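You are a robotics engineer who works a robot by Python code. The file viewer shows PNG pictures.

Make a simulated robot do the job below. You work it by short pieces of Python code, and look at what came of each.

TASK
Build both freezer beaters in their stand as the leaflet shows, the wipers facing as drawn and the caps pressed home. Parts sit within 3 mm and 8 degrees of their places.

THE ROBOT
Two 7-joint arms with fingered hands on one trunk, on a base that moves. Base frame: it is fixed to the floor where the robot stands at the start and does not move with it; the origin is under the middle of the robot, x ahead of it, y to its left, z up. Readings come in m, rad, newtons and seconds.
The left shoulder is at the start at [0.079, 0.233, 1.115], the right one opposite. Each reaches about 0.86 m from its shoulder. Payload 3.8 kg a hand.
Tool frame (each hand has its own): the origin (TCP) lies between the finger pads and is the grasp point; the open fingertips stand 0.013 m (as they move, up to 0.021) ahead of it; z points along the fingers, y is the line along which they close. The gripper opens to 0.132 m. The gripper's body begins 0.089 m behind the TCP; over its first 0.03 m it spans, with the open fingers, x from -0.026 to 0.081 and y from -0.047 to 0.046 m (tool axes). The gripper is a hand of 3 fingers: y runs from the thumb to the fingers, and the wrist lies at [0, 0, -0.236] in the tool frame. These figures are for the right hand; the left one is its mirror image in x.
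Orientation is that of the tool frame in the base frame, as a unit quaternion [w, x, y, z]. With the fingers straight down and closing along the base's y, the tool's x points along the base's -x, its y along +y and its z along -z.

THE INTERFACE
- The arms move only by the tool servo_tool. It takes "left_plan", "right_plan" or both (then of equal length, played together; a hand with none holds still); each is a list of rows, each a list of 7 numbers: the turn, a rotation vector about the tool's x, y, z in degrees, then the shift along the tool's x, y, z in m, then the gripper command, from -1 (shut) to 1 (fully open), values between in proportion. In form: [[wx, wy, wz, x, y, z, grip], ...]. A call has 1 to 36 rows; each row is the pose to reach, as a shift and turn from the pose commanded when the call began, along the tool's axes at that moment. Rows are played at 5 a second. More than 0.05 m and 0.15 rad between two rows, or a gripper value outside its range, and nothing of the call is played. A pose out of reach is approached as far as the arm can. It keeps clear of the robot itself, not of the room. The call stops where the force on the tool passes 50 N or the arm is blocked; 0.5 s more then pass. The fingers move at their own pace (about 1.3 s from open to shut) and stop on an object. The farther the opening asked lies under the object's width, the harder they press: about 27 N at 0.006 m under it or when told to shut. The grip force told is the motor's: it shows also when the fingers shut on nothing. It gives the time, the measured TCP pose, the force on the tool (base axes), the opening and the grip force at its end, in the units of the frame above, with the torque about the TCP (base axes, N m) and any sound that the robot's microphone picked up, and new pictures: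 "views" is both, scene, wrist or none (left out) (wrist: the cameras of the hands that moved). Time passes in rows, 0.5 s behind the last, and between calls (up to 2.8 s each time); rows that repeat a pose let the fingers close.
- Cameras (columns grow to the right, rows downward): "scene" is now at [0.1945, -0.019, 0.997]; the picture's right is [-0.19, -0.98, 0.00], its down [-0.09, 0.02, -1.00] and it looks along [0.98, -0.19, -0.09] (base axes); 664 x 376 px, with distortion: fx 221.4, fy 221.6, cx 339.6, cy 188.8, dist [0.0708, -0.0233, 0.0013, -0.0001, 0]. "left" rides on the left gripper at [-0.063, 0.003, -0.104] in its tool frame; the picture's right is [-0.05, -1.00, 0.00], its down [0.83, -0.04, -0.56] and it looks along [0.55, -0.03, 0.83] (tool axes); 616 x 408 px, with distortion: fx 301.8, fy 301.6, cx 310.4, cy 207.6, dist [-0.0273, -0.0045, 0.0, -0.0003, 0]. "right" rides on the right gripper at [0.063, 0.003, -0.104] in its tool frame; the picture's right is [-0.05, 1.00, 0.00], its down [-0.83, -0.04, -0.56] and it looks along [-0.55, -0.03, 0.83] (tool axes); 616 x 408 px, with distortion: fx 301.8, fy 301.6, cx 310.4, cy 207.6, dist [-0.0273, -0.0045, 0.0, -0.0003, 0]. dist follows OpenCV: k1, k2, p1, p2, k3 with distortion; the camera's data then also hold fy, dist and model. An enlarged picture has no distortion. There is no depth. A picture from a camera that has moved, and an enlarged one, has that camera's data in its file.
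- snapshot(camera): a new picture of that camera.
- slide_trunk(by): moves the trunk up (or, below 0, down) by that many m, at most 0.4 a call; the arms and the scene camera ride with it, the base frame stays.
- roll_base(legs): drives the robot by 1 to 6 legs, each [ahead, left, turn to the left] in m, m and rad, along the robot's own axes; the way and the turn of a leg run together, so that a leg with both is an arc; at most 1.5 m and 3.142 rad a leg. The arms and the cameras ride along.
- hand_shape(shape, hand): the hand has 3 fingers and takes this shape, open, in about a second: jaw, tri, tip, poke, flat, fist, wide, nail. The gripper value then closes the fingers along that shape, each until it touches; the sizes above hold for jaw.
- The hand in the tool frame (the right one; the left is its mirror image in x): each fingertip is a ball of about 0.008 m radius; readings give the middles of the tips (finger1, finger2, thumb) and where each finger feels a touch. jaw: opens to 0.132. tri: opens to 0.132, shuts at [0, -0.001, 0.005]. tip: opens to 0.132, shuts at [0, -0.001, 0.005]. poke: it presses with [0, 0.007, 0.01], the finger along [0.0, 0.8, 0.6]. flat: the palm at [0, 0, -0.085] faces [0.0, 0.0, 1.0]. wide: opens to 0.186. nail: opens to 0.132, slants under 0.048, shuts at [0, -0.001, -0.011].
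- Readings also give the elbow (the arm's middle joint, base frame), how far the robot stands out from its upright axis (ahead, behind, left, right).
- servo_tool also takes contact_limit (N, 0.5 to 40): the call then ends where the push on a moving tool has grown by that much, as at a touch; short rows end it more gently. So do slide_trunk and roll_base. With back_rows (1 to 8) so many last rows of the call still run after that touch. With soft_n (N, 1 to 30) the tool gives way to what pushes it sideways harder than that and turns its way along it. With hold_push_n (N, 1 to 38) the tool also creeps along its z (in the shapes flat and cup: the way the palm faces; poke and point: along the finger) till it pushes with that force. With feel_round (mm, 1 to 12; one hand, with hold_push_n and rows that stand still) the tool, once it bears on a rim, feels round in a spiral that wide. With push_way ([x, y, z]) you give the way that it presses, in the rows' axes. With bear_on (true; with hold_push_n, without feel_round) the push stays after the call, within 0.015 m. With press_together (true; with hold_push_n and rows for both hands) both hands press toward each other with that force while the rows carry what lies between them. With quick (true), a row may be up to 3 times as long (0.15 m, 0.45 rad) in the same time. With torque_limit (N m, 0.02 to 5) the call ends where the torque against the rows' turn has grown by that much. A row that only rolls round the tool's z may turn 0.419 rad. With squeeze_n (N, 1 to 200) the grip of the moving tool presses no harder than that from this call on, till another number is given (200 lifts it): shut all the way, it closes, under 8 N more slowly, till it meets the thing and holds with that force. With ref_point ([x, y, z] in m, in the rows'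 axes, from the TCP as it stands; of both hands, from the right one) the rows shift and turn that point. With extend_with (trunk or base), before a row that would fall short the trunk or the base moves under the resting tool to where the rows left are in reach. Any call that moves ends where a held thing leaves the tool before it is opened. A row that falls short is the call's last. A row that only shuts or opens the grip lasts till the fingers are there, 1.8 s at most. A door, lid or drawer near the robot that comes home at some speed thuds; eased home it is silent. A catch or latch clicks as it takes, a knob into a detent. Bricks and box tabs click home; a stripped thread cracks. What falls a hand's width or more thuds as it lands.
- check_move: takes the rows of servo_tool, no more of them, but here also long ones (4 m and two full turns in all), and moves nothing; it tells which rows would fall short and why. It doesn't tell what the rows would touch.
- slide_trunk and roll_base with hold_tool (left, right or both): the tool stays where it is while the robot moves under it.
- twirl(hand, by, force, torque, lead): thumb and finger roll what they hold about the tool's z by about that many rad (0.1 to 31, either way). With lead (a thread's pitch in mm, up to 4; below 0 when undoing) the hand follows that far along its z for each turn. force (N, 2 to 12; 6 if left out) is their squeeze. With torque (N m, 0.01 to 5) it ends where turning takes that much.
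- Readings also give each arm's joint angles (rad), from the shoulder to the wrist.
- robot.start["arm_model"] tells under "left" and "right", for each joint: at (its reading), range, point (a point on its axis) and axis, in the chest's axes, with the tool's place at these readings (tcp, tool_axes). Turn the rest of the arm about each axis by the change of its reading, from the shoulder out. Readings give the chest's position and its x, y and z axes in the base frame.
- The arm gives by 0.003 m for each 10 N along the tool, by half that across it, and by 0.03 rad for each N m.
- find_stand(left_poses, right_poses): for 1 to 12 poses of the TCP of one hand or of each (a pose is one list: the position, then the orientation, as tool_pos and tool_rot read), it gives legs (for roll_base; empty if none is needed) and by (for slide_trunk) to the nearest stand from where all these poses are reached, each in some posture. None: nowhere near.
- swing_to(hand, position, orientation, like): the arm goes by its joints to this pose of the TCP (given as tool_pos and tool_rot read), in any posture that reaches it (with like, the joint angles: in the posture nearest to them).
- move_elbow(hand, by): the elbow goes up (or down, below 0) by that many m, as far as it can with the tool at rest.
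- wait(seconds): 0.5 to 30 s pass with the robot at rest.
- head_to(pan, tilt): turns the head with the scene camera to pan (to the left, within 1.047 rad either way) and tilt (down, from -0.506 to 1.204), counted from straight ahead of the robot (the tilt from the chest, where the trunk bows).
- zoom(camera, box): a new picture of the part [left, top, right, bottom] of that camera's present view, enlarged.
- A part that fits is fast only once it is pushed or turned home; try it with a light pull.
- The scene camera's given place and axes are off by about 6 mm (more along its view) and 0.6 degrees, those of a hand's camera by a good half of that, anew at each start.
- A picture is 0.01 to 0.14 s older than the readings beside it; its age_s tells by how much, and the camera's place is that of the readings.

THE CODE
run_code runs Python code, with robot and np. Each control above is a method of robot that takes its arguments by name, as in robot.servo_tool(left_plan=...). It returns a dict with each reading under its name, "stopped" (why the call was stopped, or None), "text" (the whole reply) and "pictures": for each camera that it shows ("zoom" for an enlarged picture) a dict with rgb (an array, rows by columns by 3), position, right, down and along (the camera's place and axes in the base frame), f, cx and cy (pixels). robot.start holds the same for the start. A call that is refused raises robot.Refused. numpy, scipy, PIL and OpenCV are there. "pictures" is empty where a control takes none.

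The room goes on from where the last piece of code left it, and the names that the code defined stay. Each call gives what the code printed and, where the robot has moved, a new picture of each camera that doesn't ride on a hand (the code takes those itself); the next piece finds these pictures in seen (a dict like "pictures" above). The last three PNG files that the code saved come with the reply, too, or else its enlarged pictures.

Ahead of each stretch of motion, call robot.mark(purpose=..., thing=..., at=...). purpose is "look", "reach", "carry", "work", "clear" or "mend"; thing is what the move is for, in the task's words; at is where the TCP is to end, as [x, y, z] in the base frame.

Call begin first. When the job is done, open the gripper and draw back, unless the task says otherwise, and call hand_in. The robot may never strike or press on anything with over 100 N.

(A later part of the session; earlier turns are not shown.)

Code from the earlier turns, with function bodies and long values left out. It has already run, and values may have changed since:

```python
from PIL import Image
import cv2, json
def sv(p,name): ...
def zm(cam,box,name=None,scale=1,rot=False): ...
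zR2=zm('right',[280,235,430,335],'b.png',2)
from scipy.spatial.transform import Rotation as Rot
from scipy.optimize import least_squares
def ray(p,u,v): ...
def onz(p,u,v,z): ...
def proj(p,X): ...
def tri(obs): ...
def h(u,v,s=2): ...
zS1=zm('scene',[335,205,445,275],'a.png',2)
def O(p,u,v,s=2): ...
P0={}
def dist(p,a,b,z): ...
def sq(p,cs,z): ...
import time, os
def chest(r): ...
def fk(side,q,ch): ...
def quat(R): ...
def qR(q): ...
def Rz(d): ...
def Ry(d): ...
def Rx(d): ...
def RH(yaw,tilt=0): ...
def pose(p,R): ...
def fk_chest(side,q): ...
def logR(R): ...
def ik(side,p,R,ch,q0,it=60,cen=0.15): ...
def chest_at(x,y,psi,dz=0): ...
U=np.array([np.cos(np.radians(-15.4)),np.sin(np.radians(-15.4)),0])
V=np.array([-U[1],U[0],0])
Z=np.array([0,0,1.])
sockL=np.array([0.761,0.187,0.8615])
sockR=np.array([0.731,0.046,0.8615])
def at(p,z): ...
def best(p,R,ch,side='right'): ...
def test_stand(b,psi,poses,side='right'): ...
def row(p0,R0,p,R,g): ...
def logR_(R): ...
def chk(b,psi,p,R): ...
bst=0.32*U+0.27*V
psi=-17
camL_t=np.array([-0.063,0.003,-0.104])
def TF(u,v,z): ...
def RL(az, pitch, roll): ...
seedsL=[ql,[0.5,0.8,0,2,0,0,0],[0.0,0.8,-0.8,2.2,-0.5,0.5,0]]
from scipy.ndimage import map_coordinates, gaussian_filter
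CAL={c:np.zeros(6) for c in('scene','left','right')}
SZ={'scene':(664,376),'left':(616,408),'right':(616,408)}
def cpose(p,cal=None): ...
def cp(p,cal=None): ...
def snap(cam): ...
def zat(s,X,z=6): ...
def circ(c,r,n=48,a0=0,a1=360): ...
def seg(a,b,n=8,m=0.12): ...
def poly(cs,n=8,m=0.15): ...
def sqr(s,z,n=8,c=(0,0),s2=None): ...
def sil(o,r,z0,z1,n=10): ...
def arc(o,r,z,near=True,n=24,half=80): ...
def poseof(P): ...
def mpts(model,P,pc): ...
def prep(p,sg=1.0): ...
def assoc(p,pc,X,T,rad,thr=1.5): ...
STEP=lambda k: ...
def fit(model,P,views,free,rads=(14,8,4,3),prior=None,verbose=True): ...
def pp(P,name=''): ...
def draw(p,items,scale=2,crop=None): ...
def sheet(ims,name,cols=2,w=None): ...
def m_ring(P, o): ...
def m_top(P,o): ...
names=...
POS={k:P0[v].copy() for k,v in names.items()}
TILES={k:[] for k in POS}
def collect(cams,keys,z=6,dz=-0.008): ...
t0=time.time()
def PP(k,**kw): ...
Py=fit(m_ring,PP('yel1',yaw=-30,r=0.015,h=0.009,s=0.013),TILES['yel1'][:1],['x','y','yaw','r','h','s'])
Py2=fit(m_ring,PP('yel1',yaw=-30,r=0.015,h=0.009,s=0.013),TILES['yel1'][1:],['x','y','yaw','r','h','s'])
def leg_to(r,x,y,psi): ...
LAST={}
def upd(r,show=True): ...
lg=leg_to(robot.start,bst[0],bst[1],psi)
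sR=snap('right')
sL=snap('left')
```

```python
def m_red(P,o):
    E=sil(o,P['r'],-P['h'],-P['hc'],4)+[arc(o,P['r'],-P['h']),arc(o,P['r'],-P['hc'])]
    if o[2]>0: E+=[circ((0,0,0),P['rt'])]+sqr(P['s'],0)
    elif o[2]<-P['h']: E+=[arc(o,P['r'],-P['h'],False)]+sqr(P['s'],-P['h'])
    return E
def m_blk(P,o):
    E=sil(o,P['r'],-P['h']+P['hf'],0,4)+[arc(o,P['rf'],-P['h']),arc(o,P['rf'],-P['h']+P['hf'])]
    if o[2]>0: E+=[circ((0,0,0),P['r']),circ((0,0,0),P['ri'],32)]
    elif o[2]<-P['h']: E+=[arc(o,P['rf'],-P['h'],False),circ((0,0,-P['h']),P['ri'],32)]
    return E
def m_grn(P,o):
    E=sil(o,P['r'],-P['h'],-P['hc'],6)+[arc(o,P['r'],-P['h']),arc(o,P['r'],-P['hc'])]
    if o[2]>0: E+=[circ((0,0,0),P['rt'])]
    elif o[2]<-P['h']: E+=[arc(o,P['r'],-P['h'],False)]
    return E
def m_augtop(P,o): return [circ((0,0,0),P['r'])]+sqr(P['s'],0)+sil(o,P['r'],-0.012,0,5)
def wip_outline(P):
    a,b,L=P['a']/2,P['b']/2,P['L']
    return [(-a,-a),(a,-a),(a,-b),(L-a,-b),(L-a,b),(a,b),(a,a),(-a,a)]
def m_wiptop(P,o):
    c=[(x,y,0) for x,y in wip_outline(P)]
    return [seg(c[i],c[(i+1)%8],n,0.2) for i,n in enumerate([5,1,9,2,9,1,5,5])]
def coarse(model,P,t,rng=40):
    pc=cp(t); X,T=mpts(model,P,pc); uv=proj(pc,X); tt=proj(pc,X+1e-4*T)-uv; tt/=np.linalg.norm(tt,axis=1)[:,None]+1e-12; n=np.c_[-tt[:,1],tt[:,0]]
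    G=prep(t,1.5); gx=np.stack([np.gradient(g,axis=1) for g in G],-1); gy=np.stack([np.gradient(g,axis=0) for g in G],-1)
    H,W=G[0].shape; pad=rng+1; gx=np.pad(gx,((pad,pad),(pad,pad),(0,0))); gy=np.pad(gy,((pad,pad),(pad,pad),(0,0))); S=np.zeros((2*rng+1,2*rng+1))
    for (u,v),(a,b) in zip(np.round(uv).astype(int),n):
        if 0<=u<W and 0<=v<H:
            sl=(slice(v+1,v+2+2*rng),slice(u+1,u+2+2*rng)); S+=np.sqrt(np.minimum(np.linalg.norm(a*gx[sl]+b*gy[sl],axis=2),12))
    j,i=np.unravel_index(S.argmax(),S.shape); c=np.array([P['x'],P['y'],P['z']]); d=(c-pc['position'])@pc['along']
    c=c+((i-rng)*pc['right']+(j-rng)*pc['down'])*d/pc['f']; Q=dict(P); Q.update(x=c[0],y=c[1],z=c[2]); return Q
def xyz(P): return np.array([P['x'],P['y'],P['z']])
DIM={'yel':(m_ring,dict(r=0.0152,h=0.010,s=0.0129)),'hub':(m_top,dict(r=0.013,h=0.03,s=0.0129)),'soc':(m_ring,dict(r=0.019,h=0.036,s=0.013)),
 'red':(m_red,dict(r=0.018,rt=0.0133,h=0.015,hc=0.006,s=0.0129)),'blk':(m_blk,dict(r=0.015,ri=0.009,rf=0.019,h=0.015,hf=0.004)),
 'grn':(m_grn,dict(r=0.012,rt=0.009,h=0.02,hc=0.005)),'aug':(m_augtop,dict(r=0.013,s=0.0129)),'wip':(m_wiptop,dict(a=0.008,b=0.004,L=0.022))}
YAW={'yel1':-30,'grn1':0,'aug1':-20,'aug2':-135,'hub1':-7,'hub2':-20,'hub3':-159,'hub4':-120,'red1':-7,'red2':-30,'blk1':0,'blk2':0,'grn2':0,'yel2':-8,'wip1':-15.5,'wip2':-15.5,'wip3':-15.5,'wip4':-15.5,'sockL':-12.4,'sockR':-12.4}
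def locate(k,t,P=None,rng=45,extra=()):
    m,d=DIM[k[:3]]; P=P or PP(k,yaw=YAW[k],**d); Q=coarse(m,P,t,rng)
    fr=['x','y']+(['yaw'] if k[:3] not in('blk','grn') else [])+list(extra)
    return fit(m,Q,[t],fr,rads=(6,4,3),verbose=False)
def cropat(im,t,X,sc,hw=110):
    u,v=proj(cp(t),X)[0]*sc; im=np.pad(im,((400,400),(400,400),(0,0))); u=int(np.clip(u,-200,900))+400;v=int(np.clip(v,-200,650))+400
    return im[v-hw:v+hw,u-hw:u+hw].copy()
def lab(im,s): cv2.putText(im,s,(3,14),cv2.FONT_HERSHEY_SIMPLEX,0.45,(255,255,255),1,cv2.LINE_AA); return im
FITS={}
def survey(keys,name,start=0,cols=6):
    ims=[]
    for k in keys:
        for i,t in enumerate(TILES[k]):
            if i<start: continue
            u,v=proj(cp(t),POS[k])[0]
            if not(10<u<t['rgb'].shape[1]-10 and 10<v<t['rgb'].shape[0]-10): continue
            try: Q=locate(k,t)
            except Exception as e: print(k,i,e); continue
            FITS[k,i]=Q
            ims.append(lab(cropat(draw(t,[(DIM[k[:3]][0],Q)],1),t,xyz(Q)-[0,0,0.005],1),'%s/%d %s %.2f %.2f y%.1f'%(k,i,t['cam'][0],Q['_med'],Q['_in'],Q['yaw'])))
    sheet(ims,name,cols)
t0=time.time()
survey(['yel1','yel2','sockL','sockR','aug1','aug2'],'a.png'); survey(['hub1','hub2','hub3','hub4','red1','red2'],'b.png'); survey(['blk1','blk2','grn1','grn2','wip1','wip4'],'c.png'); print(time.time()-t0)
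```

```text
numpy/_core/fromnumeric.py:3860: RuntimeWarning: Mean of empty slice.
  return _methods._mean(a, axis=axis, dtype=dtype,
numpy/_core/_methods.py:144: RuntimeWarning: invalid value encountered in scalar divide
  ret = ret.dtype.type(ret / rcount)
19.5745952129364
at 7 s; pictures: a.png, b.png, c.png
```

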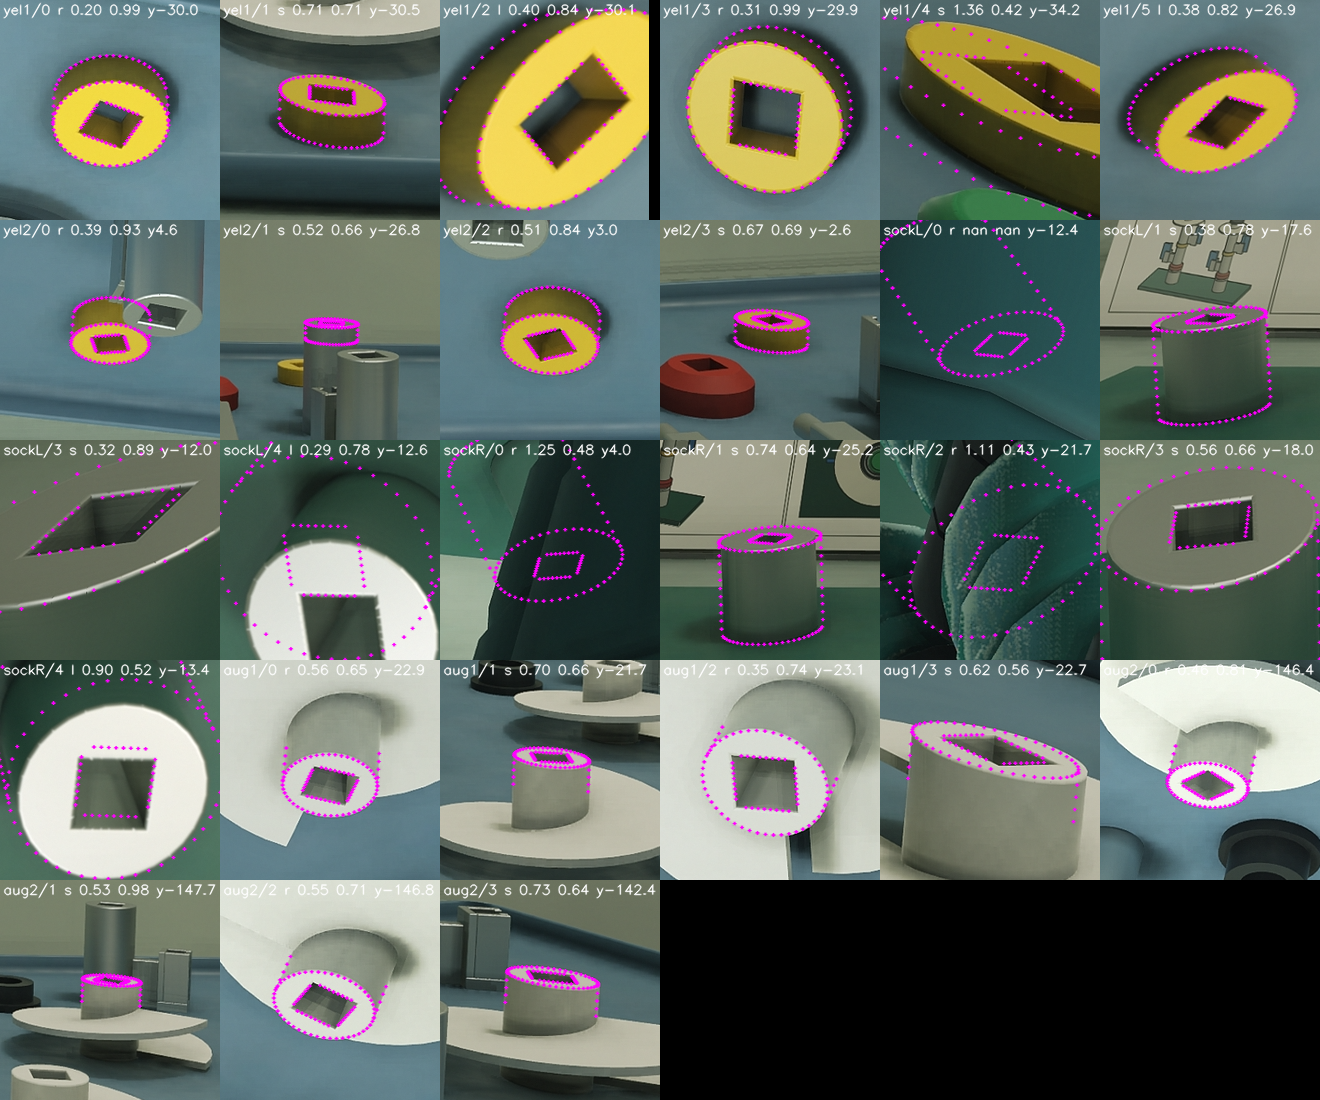

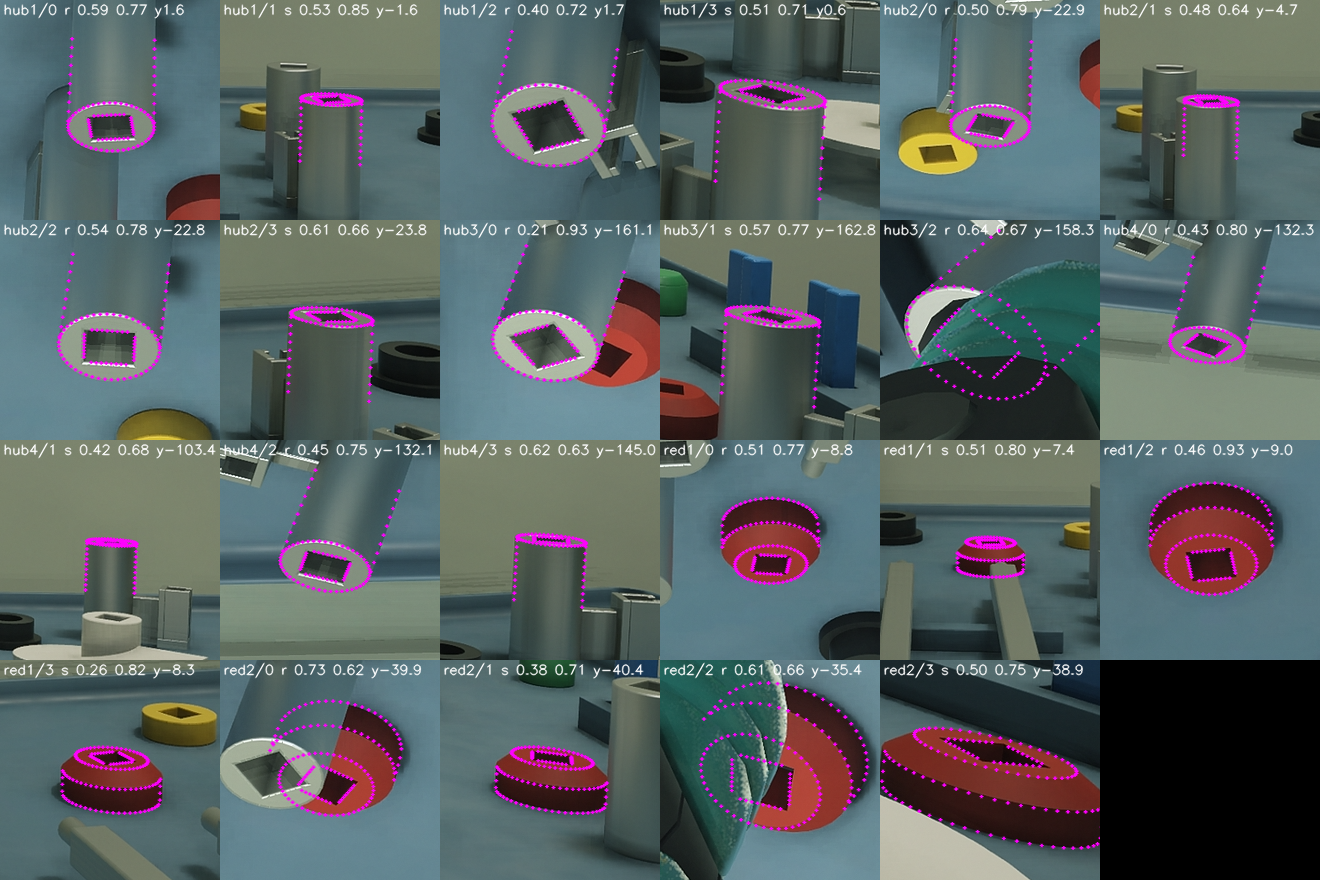

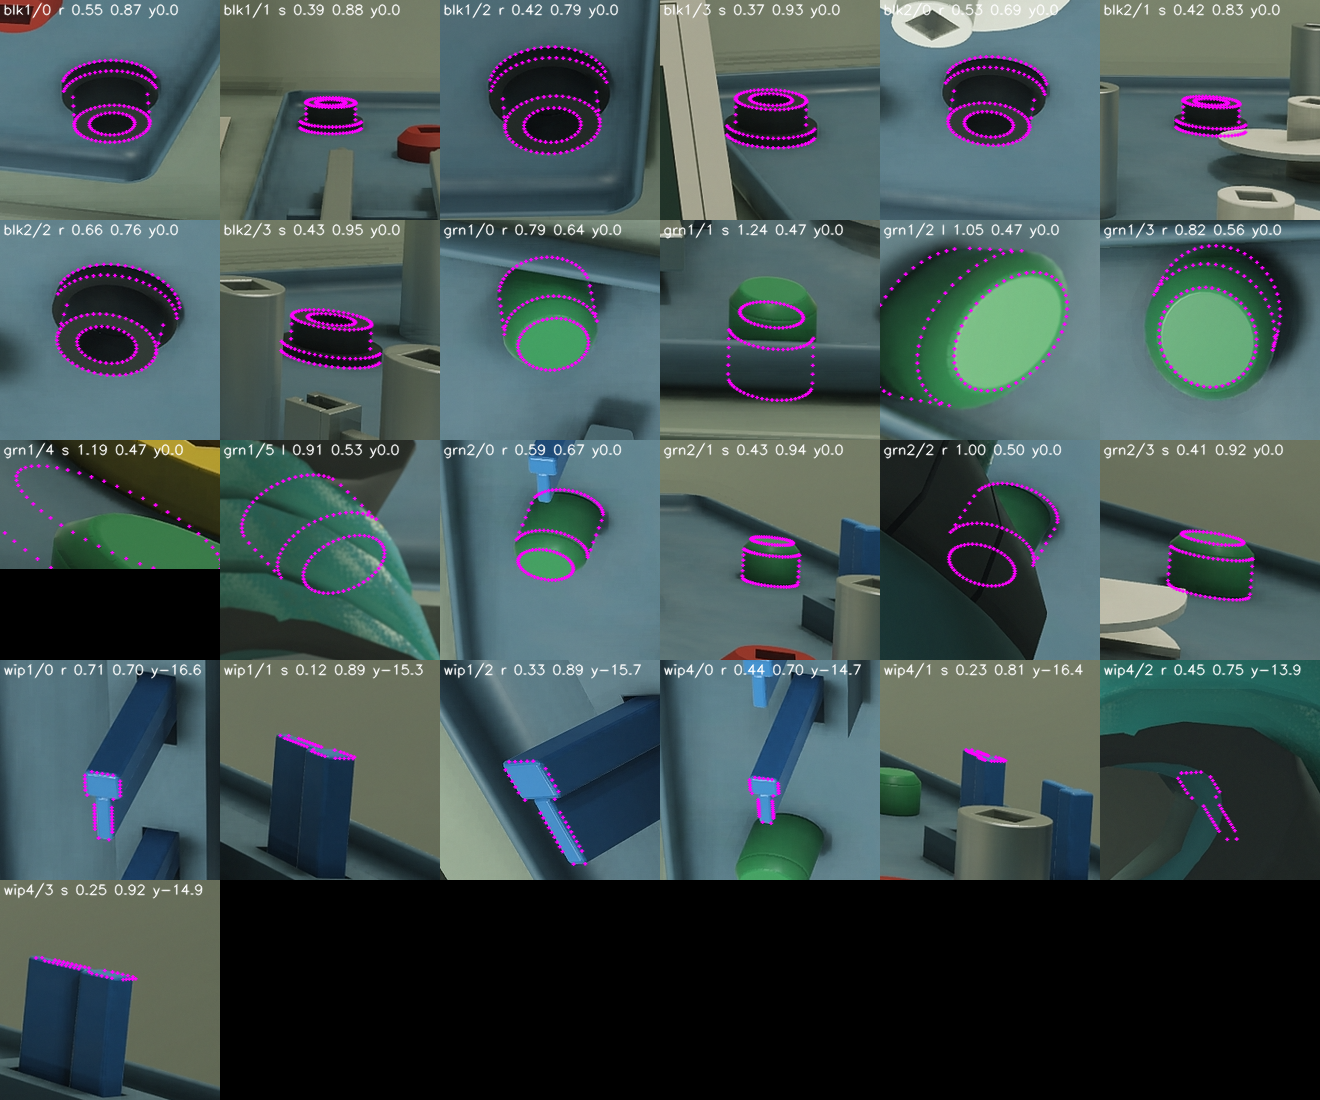

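```python
import warnings; warnings.filterwarnings('ignore')
DIM['soc'][1]['r']=0.017
YAW.update(yel2=3.5,aug1=-23,aug2=-146.7,hub1=1.6,hub2=-22.8,hub3=-161,hub4=-132.2,red1=-8.8,red2=-39.5)
GOOD={'yel1':[0,1,2,3,5],'yel2':[0,2,3],'sockL':[1,3,4],'sockR':[1,3,4],'aug1':[0,1,2,3],'aug2':[0,1,2,3],'hub1':[0,1,2,3],'hub2':[0,2,3],'hub3':[0,1],'hub4':[0,2,3],'red1':[0,1,2,3],'red2':[0,1,3],'blk1':[0,1,2,3],'blk2':[0,1,2,3],'grn2':[0,1,3],'wip1':[0,1,2],'wip4':[0,1,3]}
def refit_all():
    for k,ii in GOOD.items():
        for i in ii: FITS[k,i]=locate(k,TILES[k][i],extra=['r'] if k[:3] in('soc','yel','hub','aug') else [])
refit_all()
for k in('sockL','sockR','yel1','hub1','aug1'): print(k,[(round(FITS[k,i]['r'],4),round(FITS[k,i]['_in'],2),round(FITS[k,i]['yaw'],1)) for i in GOOD[k]])
def getobs(): return [(k,TILES[k][i],proj(cp(TILES[k][i]),xyz(FITS[k,i]))[0]) for k,ii in GOOD.items() for i in ii]
SIG={'scene':np.r_[[0.008]*3,0.004,0.004,0.007],'left':np.r_[[0.0045]*3,[0.003]*3],'right':np.r_[[0.0045]*3,[0.003]*3]}
def bundle(obs,posesig=(0.0003,0.0007),show=True):
    keys=sorted({o[0] for o in obs}); cams=['scene','left','right']
    vid=lambda t:(t['cam'],)+tuple(np.round(np.r_[t['position'],t['along']],4))
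    vs=sorted({vid(o[1]) for o in obs}); nv=len(vs); ov=[vs.index(vid(o[1])) for o in obs]; ok=[keys.index(o[0]) for o in obs]
    ps=np.r_[[posesig[1]]*3,[posesig[0]]*3]
    def un(x): return x[:18].reshape(3,6),x[18:18+6*nv].reshape(-1,6),x[18+6*nv:].reshape(-1,3)
    base=[cpose(o[1],{c:np.zeros(6) for c in cams}) for o in obs]; ci=[cams.index(o[1]['cam']) for o in obs]
    O_=np.array([b[0] for b in base]);R_=np.array([b[1] for b in base]); F=np.array([o[1]['f'] for o in obs]); C=np.array([[o[1]['cx'],o[1]['cy']] for o in obs]); UV=np.array([o[2] for o in obs])
    def rr(x):
        c,v,X=un(x); d=c[ci]+v[ov]; Xc=np.einsum('nji,nj->ni',R_,X[ok]-O_)-d[:,3:]; Xc=Rot.from_rotvec(d[:,:3]).inv().apply(Xc)
        return C+F[:,None]*Xc[:,:2]/Xc[:,2:]-UV
    def res(x):
        c,v,X=un(x); r=rr(x).ravel()/0.8; r=np.sign(r)*np.sqrt(2*(np.sqrt(1+r*r)-1))
        return np.r_[r,(c/np.array([SIG[k] for k in cams])).ravel(),(v/ps).ravel()]
    x0=np.r_[np.concatenate([CAL[c] for c in cams]),np.zeros(6*nv),np.concatenate([POS[k] for k in keys])]
    s=least_squares(res,x0,x_scale=0.001); c,v,X=un(s.x); r=rr(s.x); sd=np.sqrt(np.diag(np.linalg.inv(s.jac.T@s.jac)))
    if show:
        print('rms px',np.sqrt((r**2).mean()),'worst',[(obs[i][0],obs[i][1]['cam'],r[i].round(1).tolist()) for i in np.argsort(-np.abs(r).max(1))[:5]])
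        for j,k in enumerate(cams): print(k,c[j]*1000,'+-',sd[6*j:6*j+6].round(4)*1000)
        for j in range(nv): print(' ',vs[j][0],np.array(vs[j][1:4]),(v[j]*1000).round(2))
    return {k:c[j] for j,k in enumerate(cams)},{k:X[j] for j,k in enumerate(keys)}
cal,XX=bundle(getobs())
for k in XX: print(k,XX[k],(XX[k]-POS[k])*1000)
```

```text
sockL [(np.float64(0.0178), 0.85, np.float64(-12.9)), (np.float64(0.0179), 0.76, np.float64(-12.4)), (np.float64(0.0166), 0.67, np.float64(-22.3))]
sockR [(np.float64(0.0178), 0.8, np.float64(-16.1)), (np.float64(0.0184), 0.74, np.float64(-12.3)), (np.float64(0.017), 0.53, np.float64(-12.1))]
yel1 [(np.float64(0.0153), 0.97, np.float64(-30.0)), (np.float64(0.0156), 0.9, np.float64(-30.3)), (np.float64(0.0152), 0.87, np.float64(-30.1)), (np.float64(0.0153), 0.98, np.float64(-30.0)), (np.float64(0.015), 0.89, np.float64(-29.1))]
hub1 [(np.float64(0.0132), 0.91, np.float64(1.9)), (np.float64(0.0132), 0.86, np.float64(0.8)), (np.float64(0.0132), 0.95, np.float64(1.9)), (np.float64(0.0136), 0.87, np.float64(1.5))]
aug1 [(np.float64(0.0132), 0.85, np.float64(-22.9)), (np.float64(0.0135), 0.98, np.float64(-21.9)), (np.float64(0.0132), 0.93, np.float64(-23.1)), (np.float64(0.0137), 0.78, np.float64(-23.2))]
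rms px 0.6184618511101635 worst [('sockR', 'scene', [4.0, 0.6]), ('sockR', 'left', [-2.1, 0.2]), ('sockL', 'scene', [-1.3, 1.9]), ('wip1', 'scene', [-1.9, 0.5]), ('wip4', 'right', [0.2, -1.2])]
scene [-4.9915 -2.4314  5.7308  4.1211 -5.9262  7.4048] +- [2.  2.1 2.5 2.  2.  2.2]
left [-5.2656 14.5076 10.6277 -1.7586 -1.7843  6.8055] +- [3.3 2.9 2.4 2.1 2.  2. ]
right [ 6.8213  1.5607  2.5757  2.2322  2.5531 -2.4067] +- [1.8 2.3 2.2 1.8 1.9 2. ]
  left [0.5548 0.0477 1.1638] [ 0.24  0.04 -0.23 -0.03 -0.13 -0.05]
  left [0.8605 0.0664 1.1627] [-0.37  0.32  0.49  0.01  0.11  0.12]
  right [ 0.2257 -0.2316  1.1788] [-0.17 -0.36  0.81 -0.09 -0.28 -0.03]
  right [ 0.4721 -0.1223  1.1774] [ 0.34  0.4  -0.74  0.11  0.31  0.01]
  scene [ 0.1945 -0.019   0.997 ] [ 0.26 -0.06 -0.58 -0.04  0.1   0.07]
  scene [0.4956 0.0912 0.997 ] [-0.29  0.05  0.62  0.07 -0.13 -0.06]
aug1 [ 0.6264 -0.2872  0.8638] [-6.138   3.5669  5.4566]
aug2 [ 0.764  -0.4033  0.8628] [-5.7942  4.1671  3.0056]
blk1 [ 0.9591 -0.2103  0.8413] [-14.2436   1.6858   5.6302]
blk2 [ 0.8668 -0.4073  0.8406] [-7.7257  4.2379  3.1682]
grn2 [ 0.7619 -0.5219  0.8452] [-2.3969  2.8213  1.1908]
hub1 [ 0.7332 -0.2721  0.8825] [-8.0549  2.9139  4.6193]
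hub2 [ 0.8121 -0.2891  0.8824] [-10.0862   3.1274   4.6252]
hub3 [ 0.5686 -0.3931  0.8826] [-2.8632  4.3822  3.5889]
hub4 [ 0.8628 -0.468   0.8811] [-11.6393   5.1526   3.1431]
red1 [ 0.8767 -0.2453  0.8414] [-11.4839   2.5373   5.1012]
red2 [ 0.6212 -0.401   0.8413] [-1.9121  4.7195  4.8277]
sockL [0.7545 0.1798 0.8682] [-6.5284 -7.1959  6.659 ]
sockR [0.7208 0.0386 0.869 ] [-10.2036  -7.419    7.4943]
wip1 [ 0.5055 -0.4374  0.8761] [-1.3392  4.2594  2.9068]
wip4 [ 0.6637 -0.4811  0.8758] [-3.9897  4.6663  2.4716]
yel1 [ 0.5545 -0.2414  0.8381] [-5.9427  3.1941  7.1743]
yel2 [ 0.9205 -0.3198  0.8368] [-16.5415   3.4184   5.8176]
at 7 s; pictures: none, as the robot has not moved
```

```python
CAL.update(cal); CAL['left']*=0.3; POS.update(XX)
POS['grn1']+=[-0.006,0.003,0.007]; POS['wip2']+=[-0.002,0.0044,0.003]; POS['wip3']+=[-0.003,0.0045,0.0027]
DIM['soc'][1]['r']=0.0177
def m_soctop(P,o): return [circ((0,0,0),P['r'])]+sqr(P['s'],0)
def locate(k,t,P=None,rng=45,extra=(),m=None):
    m0,d=DIM[k[:3]]; m=m or m0; P=P or PP(k,yaw=YAW[k],**d); Q=coarse(m,P,t,rng)
    fr=['x','y']+(['yaw'] if k[:3] not in('blk','grn') else [])+list(extra)
    return fit(m,Q,[t],fr,rads=(8,5,3),verbose=False)
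def refit_all():
    for k,ii in GOOD.items():
        for i in ii:
            t=TILES[k][i]; sl=k[:3]=='soc' and t['cam']=='left'
            FITS[k,i]=locate(k,t,extra=(['r'] if k[:3] in('soc','yel','hub','aug') else [])+(['s'] if sl else []),m=m_soctop if sl else None,rng=70 if sl else 30)
refit_all()
cal,XX=bundle(getobs())
sheet([draw(TILES[k][i],[(m_ring,FITS[k,i])],1) for k in('sockL','sockR') for i in(3,4)],'a.png')
for k in('sockL','sockR'):
    for i in(3,4): pp(FITS[k,i],k)
```

```text
rms px 0.32962747949504606 worst [('red2', 'scene', [0.9, 1.8]), ('wip1', 'scene', [-1.2, 0.2]), ('red1', 'right', [-0.3, 1.0]), ('aug1', 'right', [0.0, 0.8]), ('red1', 'scene', [-0.1, 0.6])]
scene [ 0.5536 -1.1236 -0.0254  3.1293 -1.1949  8.0179] +- [2.  2.  2.5 2.  2.  2.2]
left [-4.4722  4.208   0.6244  0.5093  1.0892  2.2862] +- [3.3 2.7 2.4 2.1 2.  2. ]
right [ 3.8607 -3.1246 -0.3339  4.0357  0.8595 -0.3425] +- [1.8 2.3 2.1 1.7 1.9 2. ]
  left [0.5548 0.0477 1.1638] [-0.06 -0.18 -0.06 -0.06 -0.    0.06]
  left [0.8605 0.0664 1.1627] [-0.05  0.29  0.07  0.06  0.01 -0.04]
  right [ 0.2257 -0.2316  1.1788] [ 0.02 -0.4   0.48 -0.1  -0.23 -0.  ]
  right [ 0.4721 -0.1223  1.1774] [ 0.07  0.32 -0.49  0.14  0.24 -0.  ]
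  scene [ 0.1945 -0.019   0.997 ] [ 0.03 -0.13  0.06 -0.06  0.01  0.18]
  scene [0.4956 0.0912 0.997 ] [-0.03  0.12 -0.06  0.08 -0.02 -0.16]
sockL x=0.7541 y=0.1793 z=0.8680 yaw=-12.50 r=0.0175 h=0.0360 s=0.0130 _med=0.67 _n=81.00 _in=0.73
sockL x=0.7506 y=0.1747 z=0.8704 yaw=-12.23 r=0.0163 h=0.0360 s=0.0132 _med=0.24 _n=80.00 _in=0.84
sockR x=0.7205 y=0.0388 z=0.8692 yaw=-13.23 r=0.0173 h=0.0360 s=0.0130 _med=0.44 _n=97.00 _in=0.78
sockR x=0.7206 y=0.0401 z=0.8696 yaw=-12.62 r=0.0164 h=0.0360 s=0.0132 _med=0.23 _n=80.00 _in=0.99
at 7 s; pictures: a.png
```

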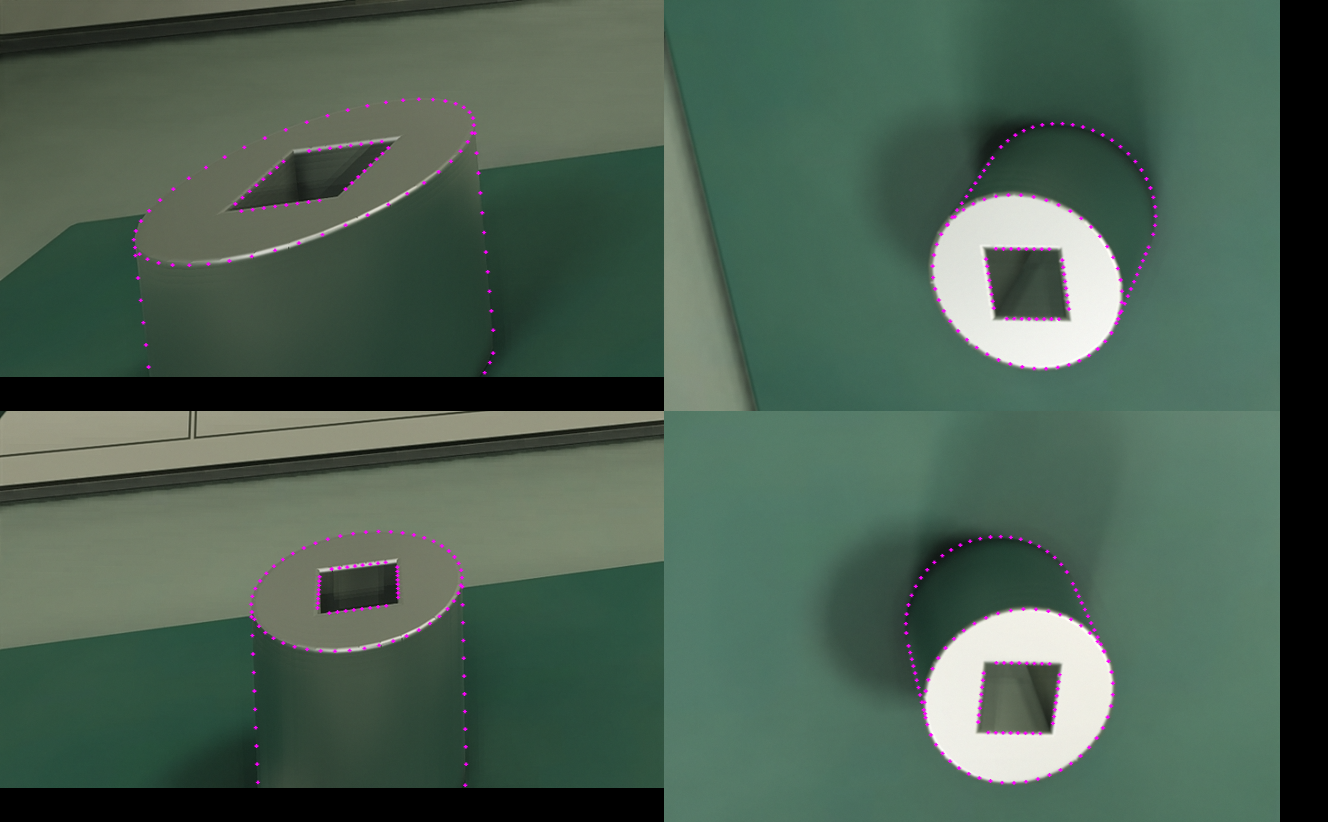

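```python
CAL.update(cal); POS.update(XX)
for k in XX: print(k,XX[k])
def poseof(P):
    R=cv2.Rodrigues(np.radians([P.get('rx',0.),P.get('ry',0.),0.]))[0]@cv2.Rodrigues(np.radians([0,0,P.get('yaw',0.)]))[0]
    if 'R0' in P: R=P['R0']@R
    return np.array([P['x'],P['y'],P['z']]),R
def pp(P,name=''): print(name,' '.join('%s=%.4f'%(k,v) if k not in('yaw','rx','ry','_med','_in','_n') else '%s=%.2f'%(k,v) for k,v in P.items() if k!='R0'))
def prism(o,w,z0,z1,n,ends=(0,0),c=(0,0),w2=None):
    a=w/2;b=(w2 or w)/2; cs=[(c[0]+a,c[1]+b),(c[0]-a,c[1]+b),(c[0]-a,c[1]-b),(c[0]+a,c[1]-b)]
    vis=[o[1]>c[1]+b,o[0]<c[0]-a,o[1]<c[1]-b,o[0]>c[0]+a]; E=[]
    return cs,vis
def prism_edges(o,w,z0,z1,n,e0=False,e1=False,c=(0,0),w2=None,vis=None):
    cs,v_=prism(o,w,z0,z1,n,c=c,w2=w2); vis=vis or v_; E=[]
    for i in range(4):
        on=vis[i] or vis[i-1]
        e=seg(cs[i]+(z0,),cs[i]+(z1,),n,0.06); E.append(e if on else (e[0]*np.nan,e[1]))
        for f,z,up in((e0,z0,-1),(e1,z1,1)):
            if f:
                e=seg(cs[i]+(z,),cs[(i+1)%4]+(z,),6,0.15); E.append(e if (vis[i] or up*(o[2]-z)>0) else (e[0]*np.nan,e[1]))
    return E
_assoc0=assoc
def assoc(p,pc,X,T,rad,thr=1.5):
    bad=~np.isfinite(X).all(1); X=np.where(bad[:,None],pc['position']+pc['along'],X)
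    u,n,ok=_assoc0(p,pc,X,T,rad,thr); return u,n,ok&~bad
def fit(model,P,views,free,rads=(14,8,4,3),prior=None,verbose=True):
    P=dict(P); P_0=dict(P); views=[v if isinstance(v,tuple) else (v,model) for v in views if v is not None]; views=[v for v in views if v[0] is not None]; pcs=[cp(v) for v,_ in views]
    for rad in rads:
        A=[assoc(v,pc,*mpts(m,P,pc),rad) for (v,m),pc in zip(views,pcs)]
        t0_,R0_=poseof(P); os_=[R0_.T@(pc['position']-t0_) for pc in pcs]
        def res(x):
            Q=dict(P); Q.update({k:P[k]+x[i]*STEP(k) for i,k in enumerate(free)}); t,R=poseof(Q)
            r=[(((proj(pc,np.vstack([e[0] for e in m(Q,o)])@R.T+t)-u)*n).sum(1))[ok] for (v,m),pc,(u,n,ok),o in zip(views,pcs,A,os_)]
            if prior: r.append(np.array([(Q[k]-P_0[k])/s for k,s in prior.items()]))
            return np.nan_to_num(np.concatenate(r))
        s=least_squares(res,np.zeros(len(free)),loss='cauchy',f_scale=max(rad/5,0.6),max_nfev=30)
        P.update({k:P[k]+s.x[i]*STEP(k) for i,k in enumerate(free)})
    P['_med']=float(np.median(np.abs(s.fun))); P['_n']=len(s.fun); P['_in']=float(np.mean(np.abs(s.fun)<1))
    if verbose: pp(P)
    return P
def m_shaft(P,o):
    E=prism_edges(o,P['w'],0,P['z1']-0.004,8,e0=True)+prism_edges(o,P['w'],P['z2']+0.012,P['z3'],50,e1=True)
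    E+=[arc(o,P['rc'],P['z1'],half=85),arc(o,P['rc'],P['z2'],half=85)]+sil(o,P['rp'],P['z3']+0.002,P['z4']-0.002,6)+[arc(o,P['rp'],P['z4'],o[2]<P['z4'],10,60)]
    return E
sR=snap('right'); sS=snap('scene')
Rsh=np.array([-Z,V,U]).T
e0=tri([(cp(dict(zS1,cam='scene')),)+h(230,482),(cp(dict(zR2,cam='right')),)+h(910,391)])[0]-[0,0,0.006]
e1=tri([(cp(dict(zS1,cam='scene')),)+h(510,488),(cp(dict(zR2,cam='right')),)+h(675,354)])[0]-[0,0,0.006]
print(e0,e1)
mid=(e0+e1)/2
TS=[zat(sR,mid+U*d,5) for d in(0.03,0.12,0.21)]+[zat(sS,mid+U*d,4) for d in(0.03,0.18)]
dsh=dict(w=0.012,z1=0.032,z2=0.037,rc=0.0135,z3=0.226,rp=0.004,z4=0.243,rx=0.,ry=0.,yaw=0.,R0=Rsh)
SH=[dict(x=e[0],y=e[1],z=e[2],**dsh) for e in(e0,e1)]
sheet([draw(t,[(m_shaft,P) for P in SH],1) for t in TS],'a.png')
```

```text
aug1 [ 0.6268 -0.2872  0.8625]
aug2 [ 0.764  -0.403   0.8629]
blk1 [ 0.9584 -0.2105  0.8408]
blk2 [ 0.8665 -0.407   0.841 ]
grn2 [ 0.7618 -0.5216  0.8462]
hub1 [ 0.7334 -0.272   0.8815]
hub2 [ 0.8122 -0.2889  0.8817]
hub3 [ 0.5692 -0.393   0.8818]
hub4 [ 0.8626 -0.4675  0.8819]
red1 [ 0.8767 -0.2455  0.8412]
red2 [ 0.6216 -0.4011  0.8411]
sockL [0.7465 0.1757 0.8676]
sockR [0.7169 0.0393 0.8679]
wip1 [ 0.506  -0.4373  0.8754]
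wip4 [ 0.664  -0.4808  0.8761]
yel1 [ 0.5551 -0.2416  0.8365]
yel2 [ 0.9202 -0.3198  0.8368]
[ 0.5948 -0.1194  0.8417] [ 0.5819 -0.1655  0.842 ]
at 7 s; pictures: a.png
```

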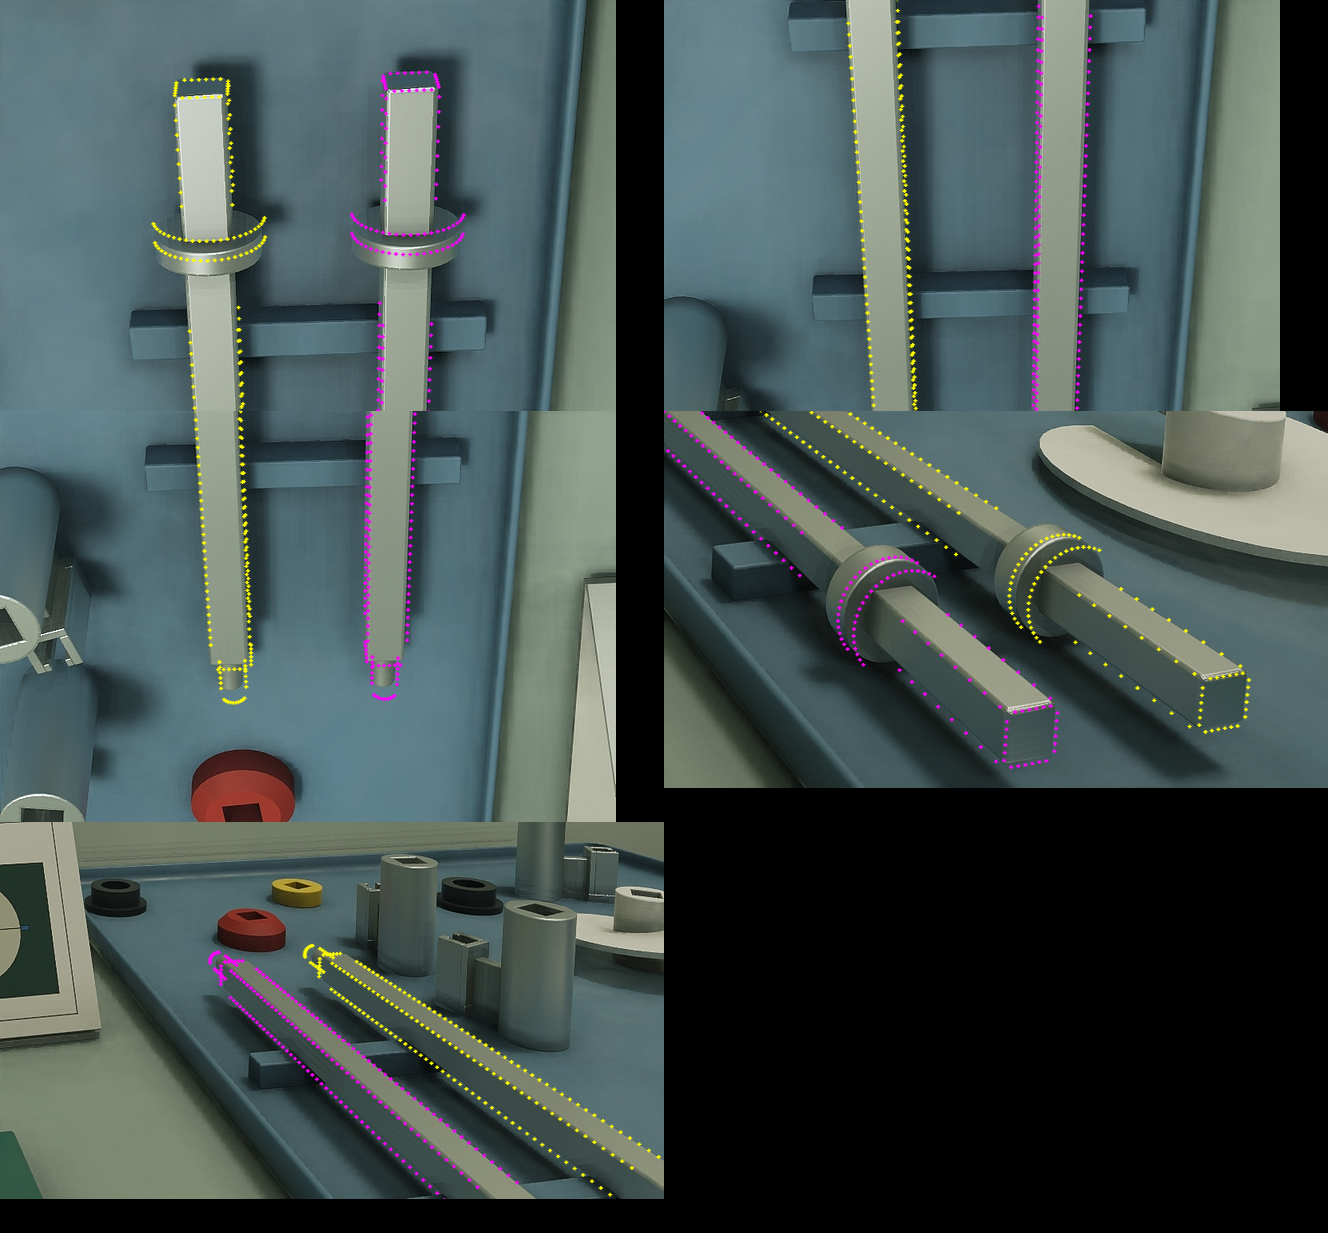

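```python
for i in range(2):
    P=dict(SH[i]); P.update(z1=0.0345,z2=0.0405,z3=0.2235,z4=0.236,w=0.0115)
    SH[i]=fit(m_shaft,P,TS,['x','y','z','rx','ry','w','z1','z2','rc','z3','rp','z4'],rads=(6,4,3))
t=zat(sR,xyz(SH[0])+U*0.22-V*0.02,6); t2=zat(sS,xyz(SH[0])+U*0.22-V*0.02,6); t3=zat(sS,xyz(SH[0])+U*0.02,6)
sheet([cv2.resize(t['rgb'][100:300,150:450],None,fx=2,fy=2,interpolation=cv2.INTER_CUBIC),cv2.resize(t2['rgb'][100:300,180:480],None,fx=2,fy=2,interpolation=cv2.INTER_CUBIC),draw(t3,[(m_shaft,P) for P in SH],1),draw(TS[0],[(m_shaft,P) for P in SH],1)],'a.png')
```

```text
x=0.5950 y=-0.1195 z=0.8420 w=0.0114 z1=0.0348 z2=0.0408 rc=0.0133 z3=0.2237 rp=0.0051 z4=0.2355 rx=0.15 ry=0.01 yaw=0.00 _med=0.57 _n=670.00 _in=0.61
 x=0.5822 y=-0.1656 z=0.8423 w=0.0114 z1=0.0348 z2=0.0408 rc=0.0133 z3=0.2237 rp=0.0042 z4=0.2369 rx=0.17 ry=0.05 yaw=0.00 _med=0.46 _n=684.00 _in=0.72
at 7 s; pictures: a.png
```

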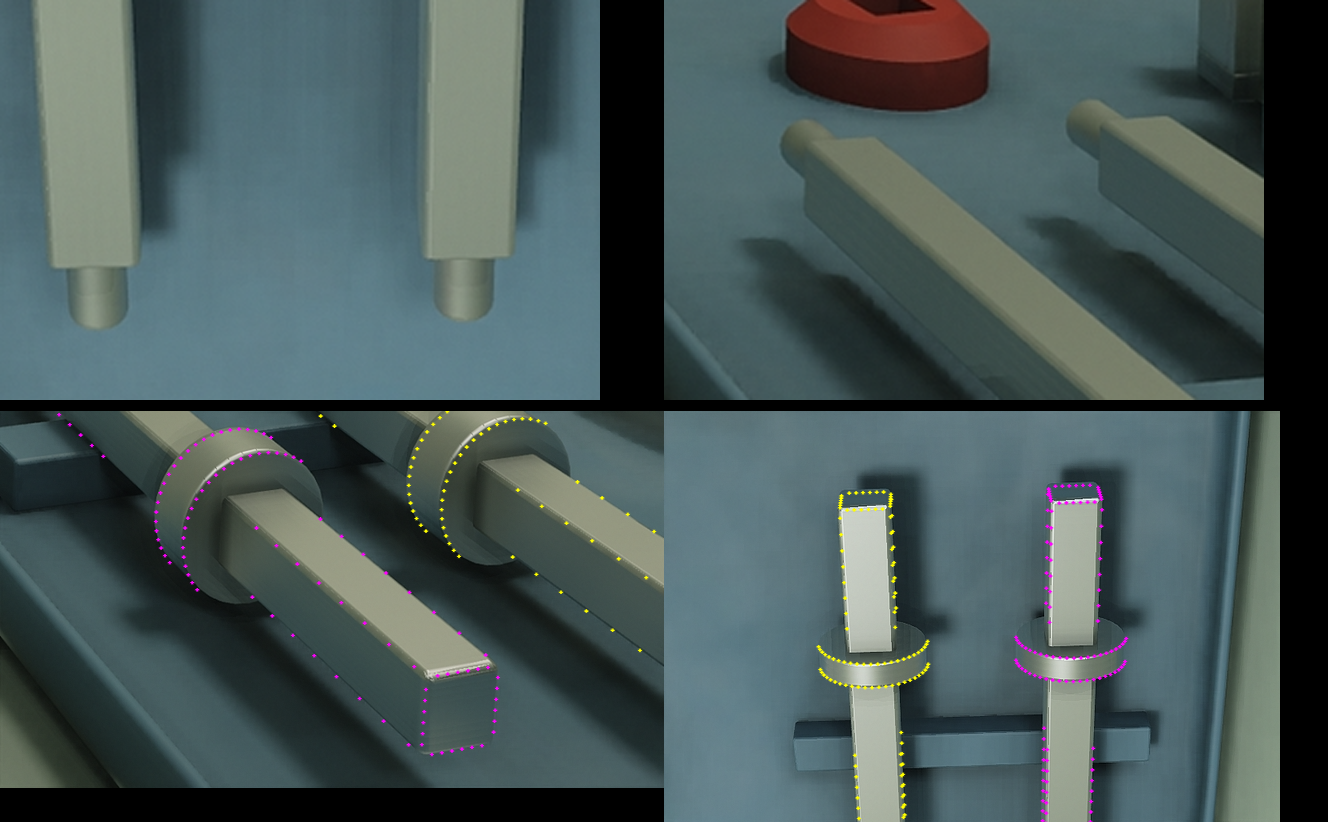

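```python
sockL=POS['sockL'].copy(); sockR=POS['sockR'].copy()
SY=float(np.degrees(np.arctan2(*(sockL-sockR)[[1,0]]))); print('row yaw',SY,np.linalg.norm(sockL-sockR))
chN=chest(LAST); sg=0.122
gp=[xyz(P)+poseof(P)[1][:,2]*sg+[0,0,0.0045] for P in SH]; print(gp)
chk_={'pick0':(gp[0],RH(-15.5)),'pick1':(gp[1],RH(-15.5)),'above0':(gp[0]+[0,0,0.11],RH(-15.5)),
 'plL':(sockL+[0,0,sg-0.035],RH(SY,90)),'plR':(sockR+[0,0,sg-0.035],RH(SY,90)),'plLhi':(sockL+[0,0,sg+0.02],RH(SY,90)),'plRback':(sockR+[0,0,sg-0.035]-0.08*V,RH(SY,90))}
for k,(p,R) in chk_.items():
    b=best(p,R,chN); r=robot.find_stand(right_poses=[pose(p,R)]); print(k,r['legs'],r['by'],b and (round(b[0],2),b[1],b[2][3]))
for cu,cv_,cz,az,pitch in [(0.55,0.66,1.02,-68,18),(0.54,0.64,1.02,-66,16),(0.55,0.66,1.0,-68,20)]:
    R=RL(az,pitch,0); p=TF(cu,cv_,cz)-R@camL_t
    for s in seedsL:
        q,err,mg,pts=ik('left',p,R,chN,s,it=60); print(round(err,4),round(mg,2),q,pts[3])
    r=robot.find_stand(left_poses=[pose(p,R)]); print(p@U,p@V,p[2],r['legs'],r['by'])
```

```text
row yaw 77.78250397365781 0.13961595636800353
[array([ 0.7126, -0.1522,  0.8465]), array([ 0.6997, -0.1984,  0.8467])]
pick0 [] 0.0 (np.float64(0.52), array([ 1.6613,  1.231 , -1.2201,  1.9896, -1.5829,  1.4846, -0.4112]), array([ 0.5028, -0.3638,  1.1088]))
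pick1 [] 0.0 (np.float64(0.51), array([ 1.7872,  1.3811, -1.4306,  2.001 , -1.5139,  1.3508, -0.5332]), array([ 0.4699, -0.379 ,  1.1464]))
above0 [] 0.0 (np.float64(0.49), array([ 2.0864,  1.3192, -1.4389,  1.9614, -1.2953,  1.5162, -0.4627]), array([ 0.4923, -0.3543,  1.2011]))
plL [] 0.0 (np.float64(0.56), array([ 0.9112,  0.4584, -0.5205,  1.9291, -1.4203,  0.779 , -2.4391]), array([ 0.4755, -0.221 ,  0.8398]))
plR [] 0.0 (np.float64(0.47), array([ 0.6859,  0.4973, -0.0942,  1.9823, -1.2474,  1.1768, -2.5358]), array([ 0.4053, -0.2432,  0.8193]))
plLhi [] 0.0 (np.float64(0.51), array([ 1.0198,  0.5062, -0.5089,  2.    , -1.465 ,  0.7539, -2.2397]), array([ 0.5036, -0.2334,  0.8662]))
plRback [] 0.0 (np.float64(0.41), array([ 0.6102,  0.5531,  0.1034,  1.9407, -1.1103,  1.3553, -2.589 ]), array([ 0.3771, -0.2628,  0.8233]))
0.0 0.45 [ 0.8003  1.9519 -1.3911  2.0354 -2.411  -1.5018 -1.2104] [0.5578 0.6635 1.1785]
0.0 0.54 [-0.5079  1.6086  0.1808  1.9739  0.5243  1.2932  2.2151] [0.4894 0.6971 1.116 ]
0.0 0.48 [ 0.0331  1.9653 -0.6289  2.0076  0.7865  1.5245  1.9122] [0.5625 0.6594 1.1819]
0.5915636083996308 0.5491180577818685 0.9922212068883999 [] 0.0
0.0 0.39 [ 0.8229  1.9776 -1.4365  2.1252 -2.3935 -1.4248 -1.2817] [0.5535 0.6631 1.1856]
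0.0 0.45 [-0.5663  1.5501  0.2513  2.062   0.4876  1.176   2.2061] [0.471  0.7011 1.1104]
0.0 0.41 [ 0.0591  2.0041 -0.6917  2.1     0.8227  1.4686  1.8205] [0.5644 0.6549 1.1926]
0.5849843647878074 0.5315876824291401 0.9881067981608538 [] 0.0
0.0 0.44 [ 0.8104  1.8819 -1.4244  1.9961 -2.418  -1.5231 -1.2427] [0.5667 0.6652 1.1576]
0.0 0.56 [-0.265   1.7522 -0.2138  1.9497  0.6555  1.4173  2.0316] [0.5306 0.6838 1.1308]
0.0 0.53 [-0.0472  1.8342 -0.4978  1.9635  0.7158  1.4751  1.9585] [0.5496 0.6743 1.146 ]
0.591899762844054 0.5482860463357595 0.9763694597963574 [] 0.0
at 7 s; pictures: scene
```

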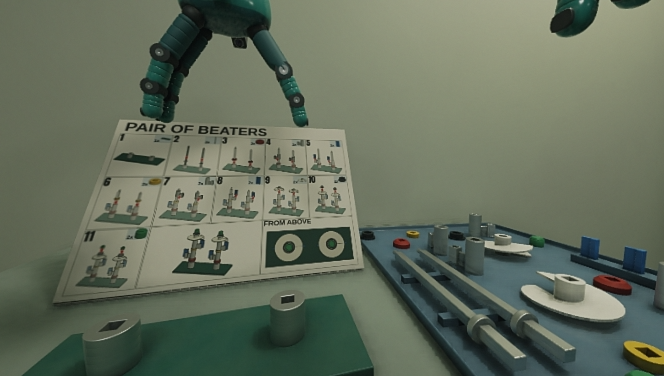

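```python
def swivel(side,p,R,ch,q,n=25,step=0.15):
    out=[]
    for sgn in(1,-1):
        qq=q.copy()
        for i in range(n):
            pp_,RR,pts,axs=fk(side,qq,ch); J=np.r_[np.cross(axs,pp_-pts).T,axs.T]; nv=np.linalg.svd(J)[2][-1]
            if i==0: nv=nv*np.sign(nv[2])*sgn
            else: nv=nv*np.sign(nv@prev)
            prev=nv; qq,err,mg,pts=ik(side,p,R,ch,qq+step*nv,it=5,cen=0)
            if err>0.002 or mg<0.01: break
            out.append((sgn*(i+1),round(mg,2),qq.copy(),pts[3]))
    return sorted(out,key=lambda x:x[0])
for k in('plL','plR'):
    b=best(*chk_[k],chN)
    for o in swivel('right',*chk_[k],chN,b[1])[::3]: print(k,o)
```

```text
plL (-9, np.float64(0.02), array([ 1.2588,  0.8185, -1.036 ,  1.9458, -0.6131,  0.3066, -2.9846]), array([ 0.5264, -0.3014,  0.9538]))
plL (-6, np.float64(0.27), array([ 1.1595,  0.7539, -0.9013,  1.9419, -0.9231,  0.3922, -2.729 ]), array([ 0.5139, -0.2903,  0.924 ]))
plL (-3, np.float64(0.46), array([ 1.0358,  0.6382, -0.7232,  1.9361, -1.2   ,  0.55  , -2.537 ]), array([ 0.4962, -0.2659,  0.8836]))
plL (1, np.float64(0.58), array([ 0.8753,  0.3869, -0.4534,  1.927 , -1.4826,  0.8651, -2.4253]), array([ 0.4689, -0.2016,  0.827 ]))
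plL (4, np.float64(0.55), array([ 0.7928,  0.1508, -0.2592,  1.9217, -1.6512,  1.1351, -2.4246]), array([ 0.4525, -0.1332,  0.8002]))
plL (7, np.float64(0.3), array([ 0.752 , -0.1014, -0.0701,  1.9189, -1.8106,  1.4059, -2.4705]), array([ 0.4434, -0.0576,  0.7952]))
plL (10, np.float64(0.05), array([ 0.76  , -0.3508,  0.1296,  1.9194, -1.9769,  1.6601, -2.5553]), array([0.4428, 0.0149, 0.8126]))
plR (-8, np.float64(0.03), array([ 0.8821,  1.0208, -0.6043,  1.9946, -0.6242,  0.6875, -2.9729]), array([ 0.4188, -0.3579,  0.9371]))
plR (-5, np.float64(0.24), array([ 0.7802,  0.8622, -0.4098,  1.9885, -0.8837,  0.8213, -2.7669]), array([ 0.409 , -0.3294,  0.8917]))
plR (-2, np.float64(0.39), array([ 0.7103,  0.6556, -0.2187,  1.984 , -1.1141,  1.0178, -2.609 ]), array([ 0.404 , -0.2835,  0.8456]))
plR (2, np.float64(0.52), array([ 0.6808,  0.3304,  0.0293,  1.9819, -1.3667,  1.3498, -2.4869]), array([ 0.411 , -0.1971,  0.8002]))
plR (5, np.float64(0.39), array([ 0.7107,  0.078 ,  0.2201,  1.9839, -1.529 ,  1.6206, -2.4532]), array([ 0.4277, -0.1235,  0.7889]))
plR (8, np.float64(0.12), array([ 0.7898, -0.158 ,  0.4302,  1.9889, -1.6845,  1.8873, -2.4626]), array([ 0.4519, -0.0537,  0.7994]))
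at 7 s; pictures: none, as the robot has not moved
```

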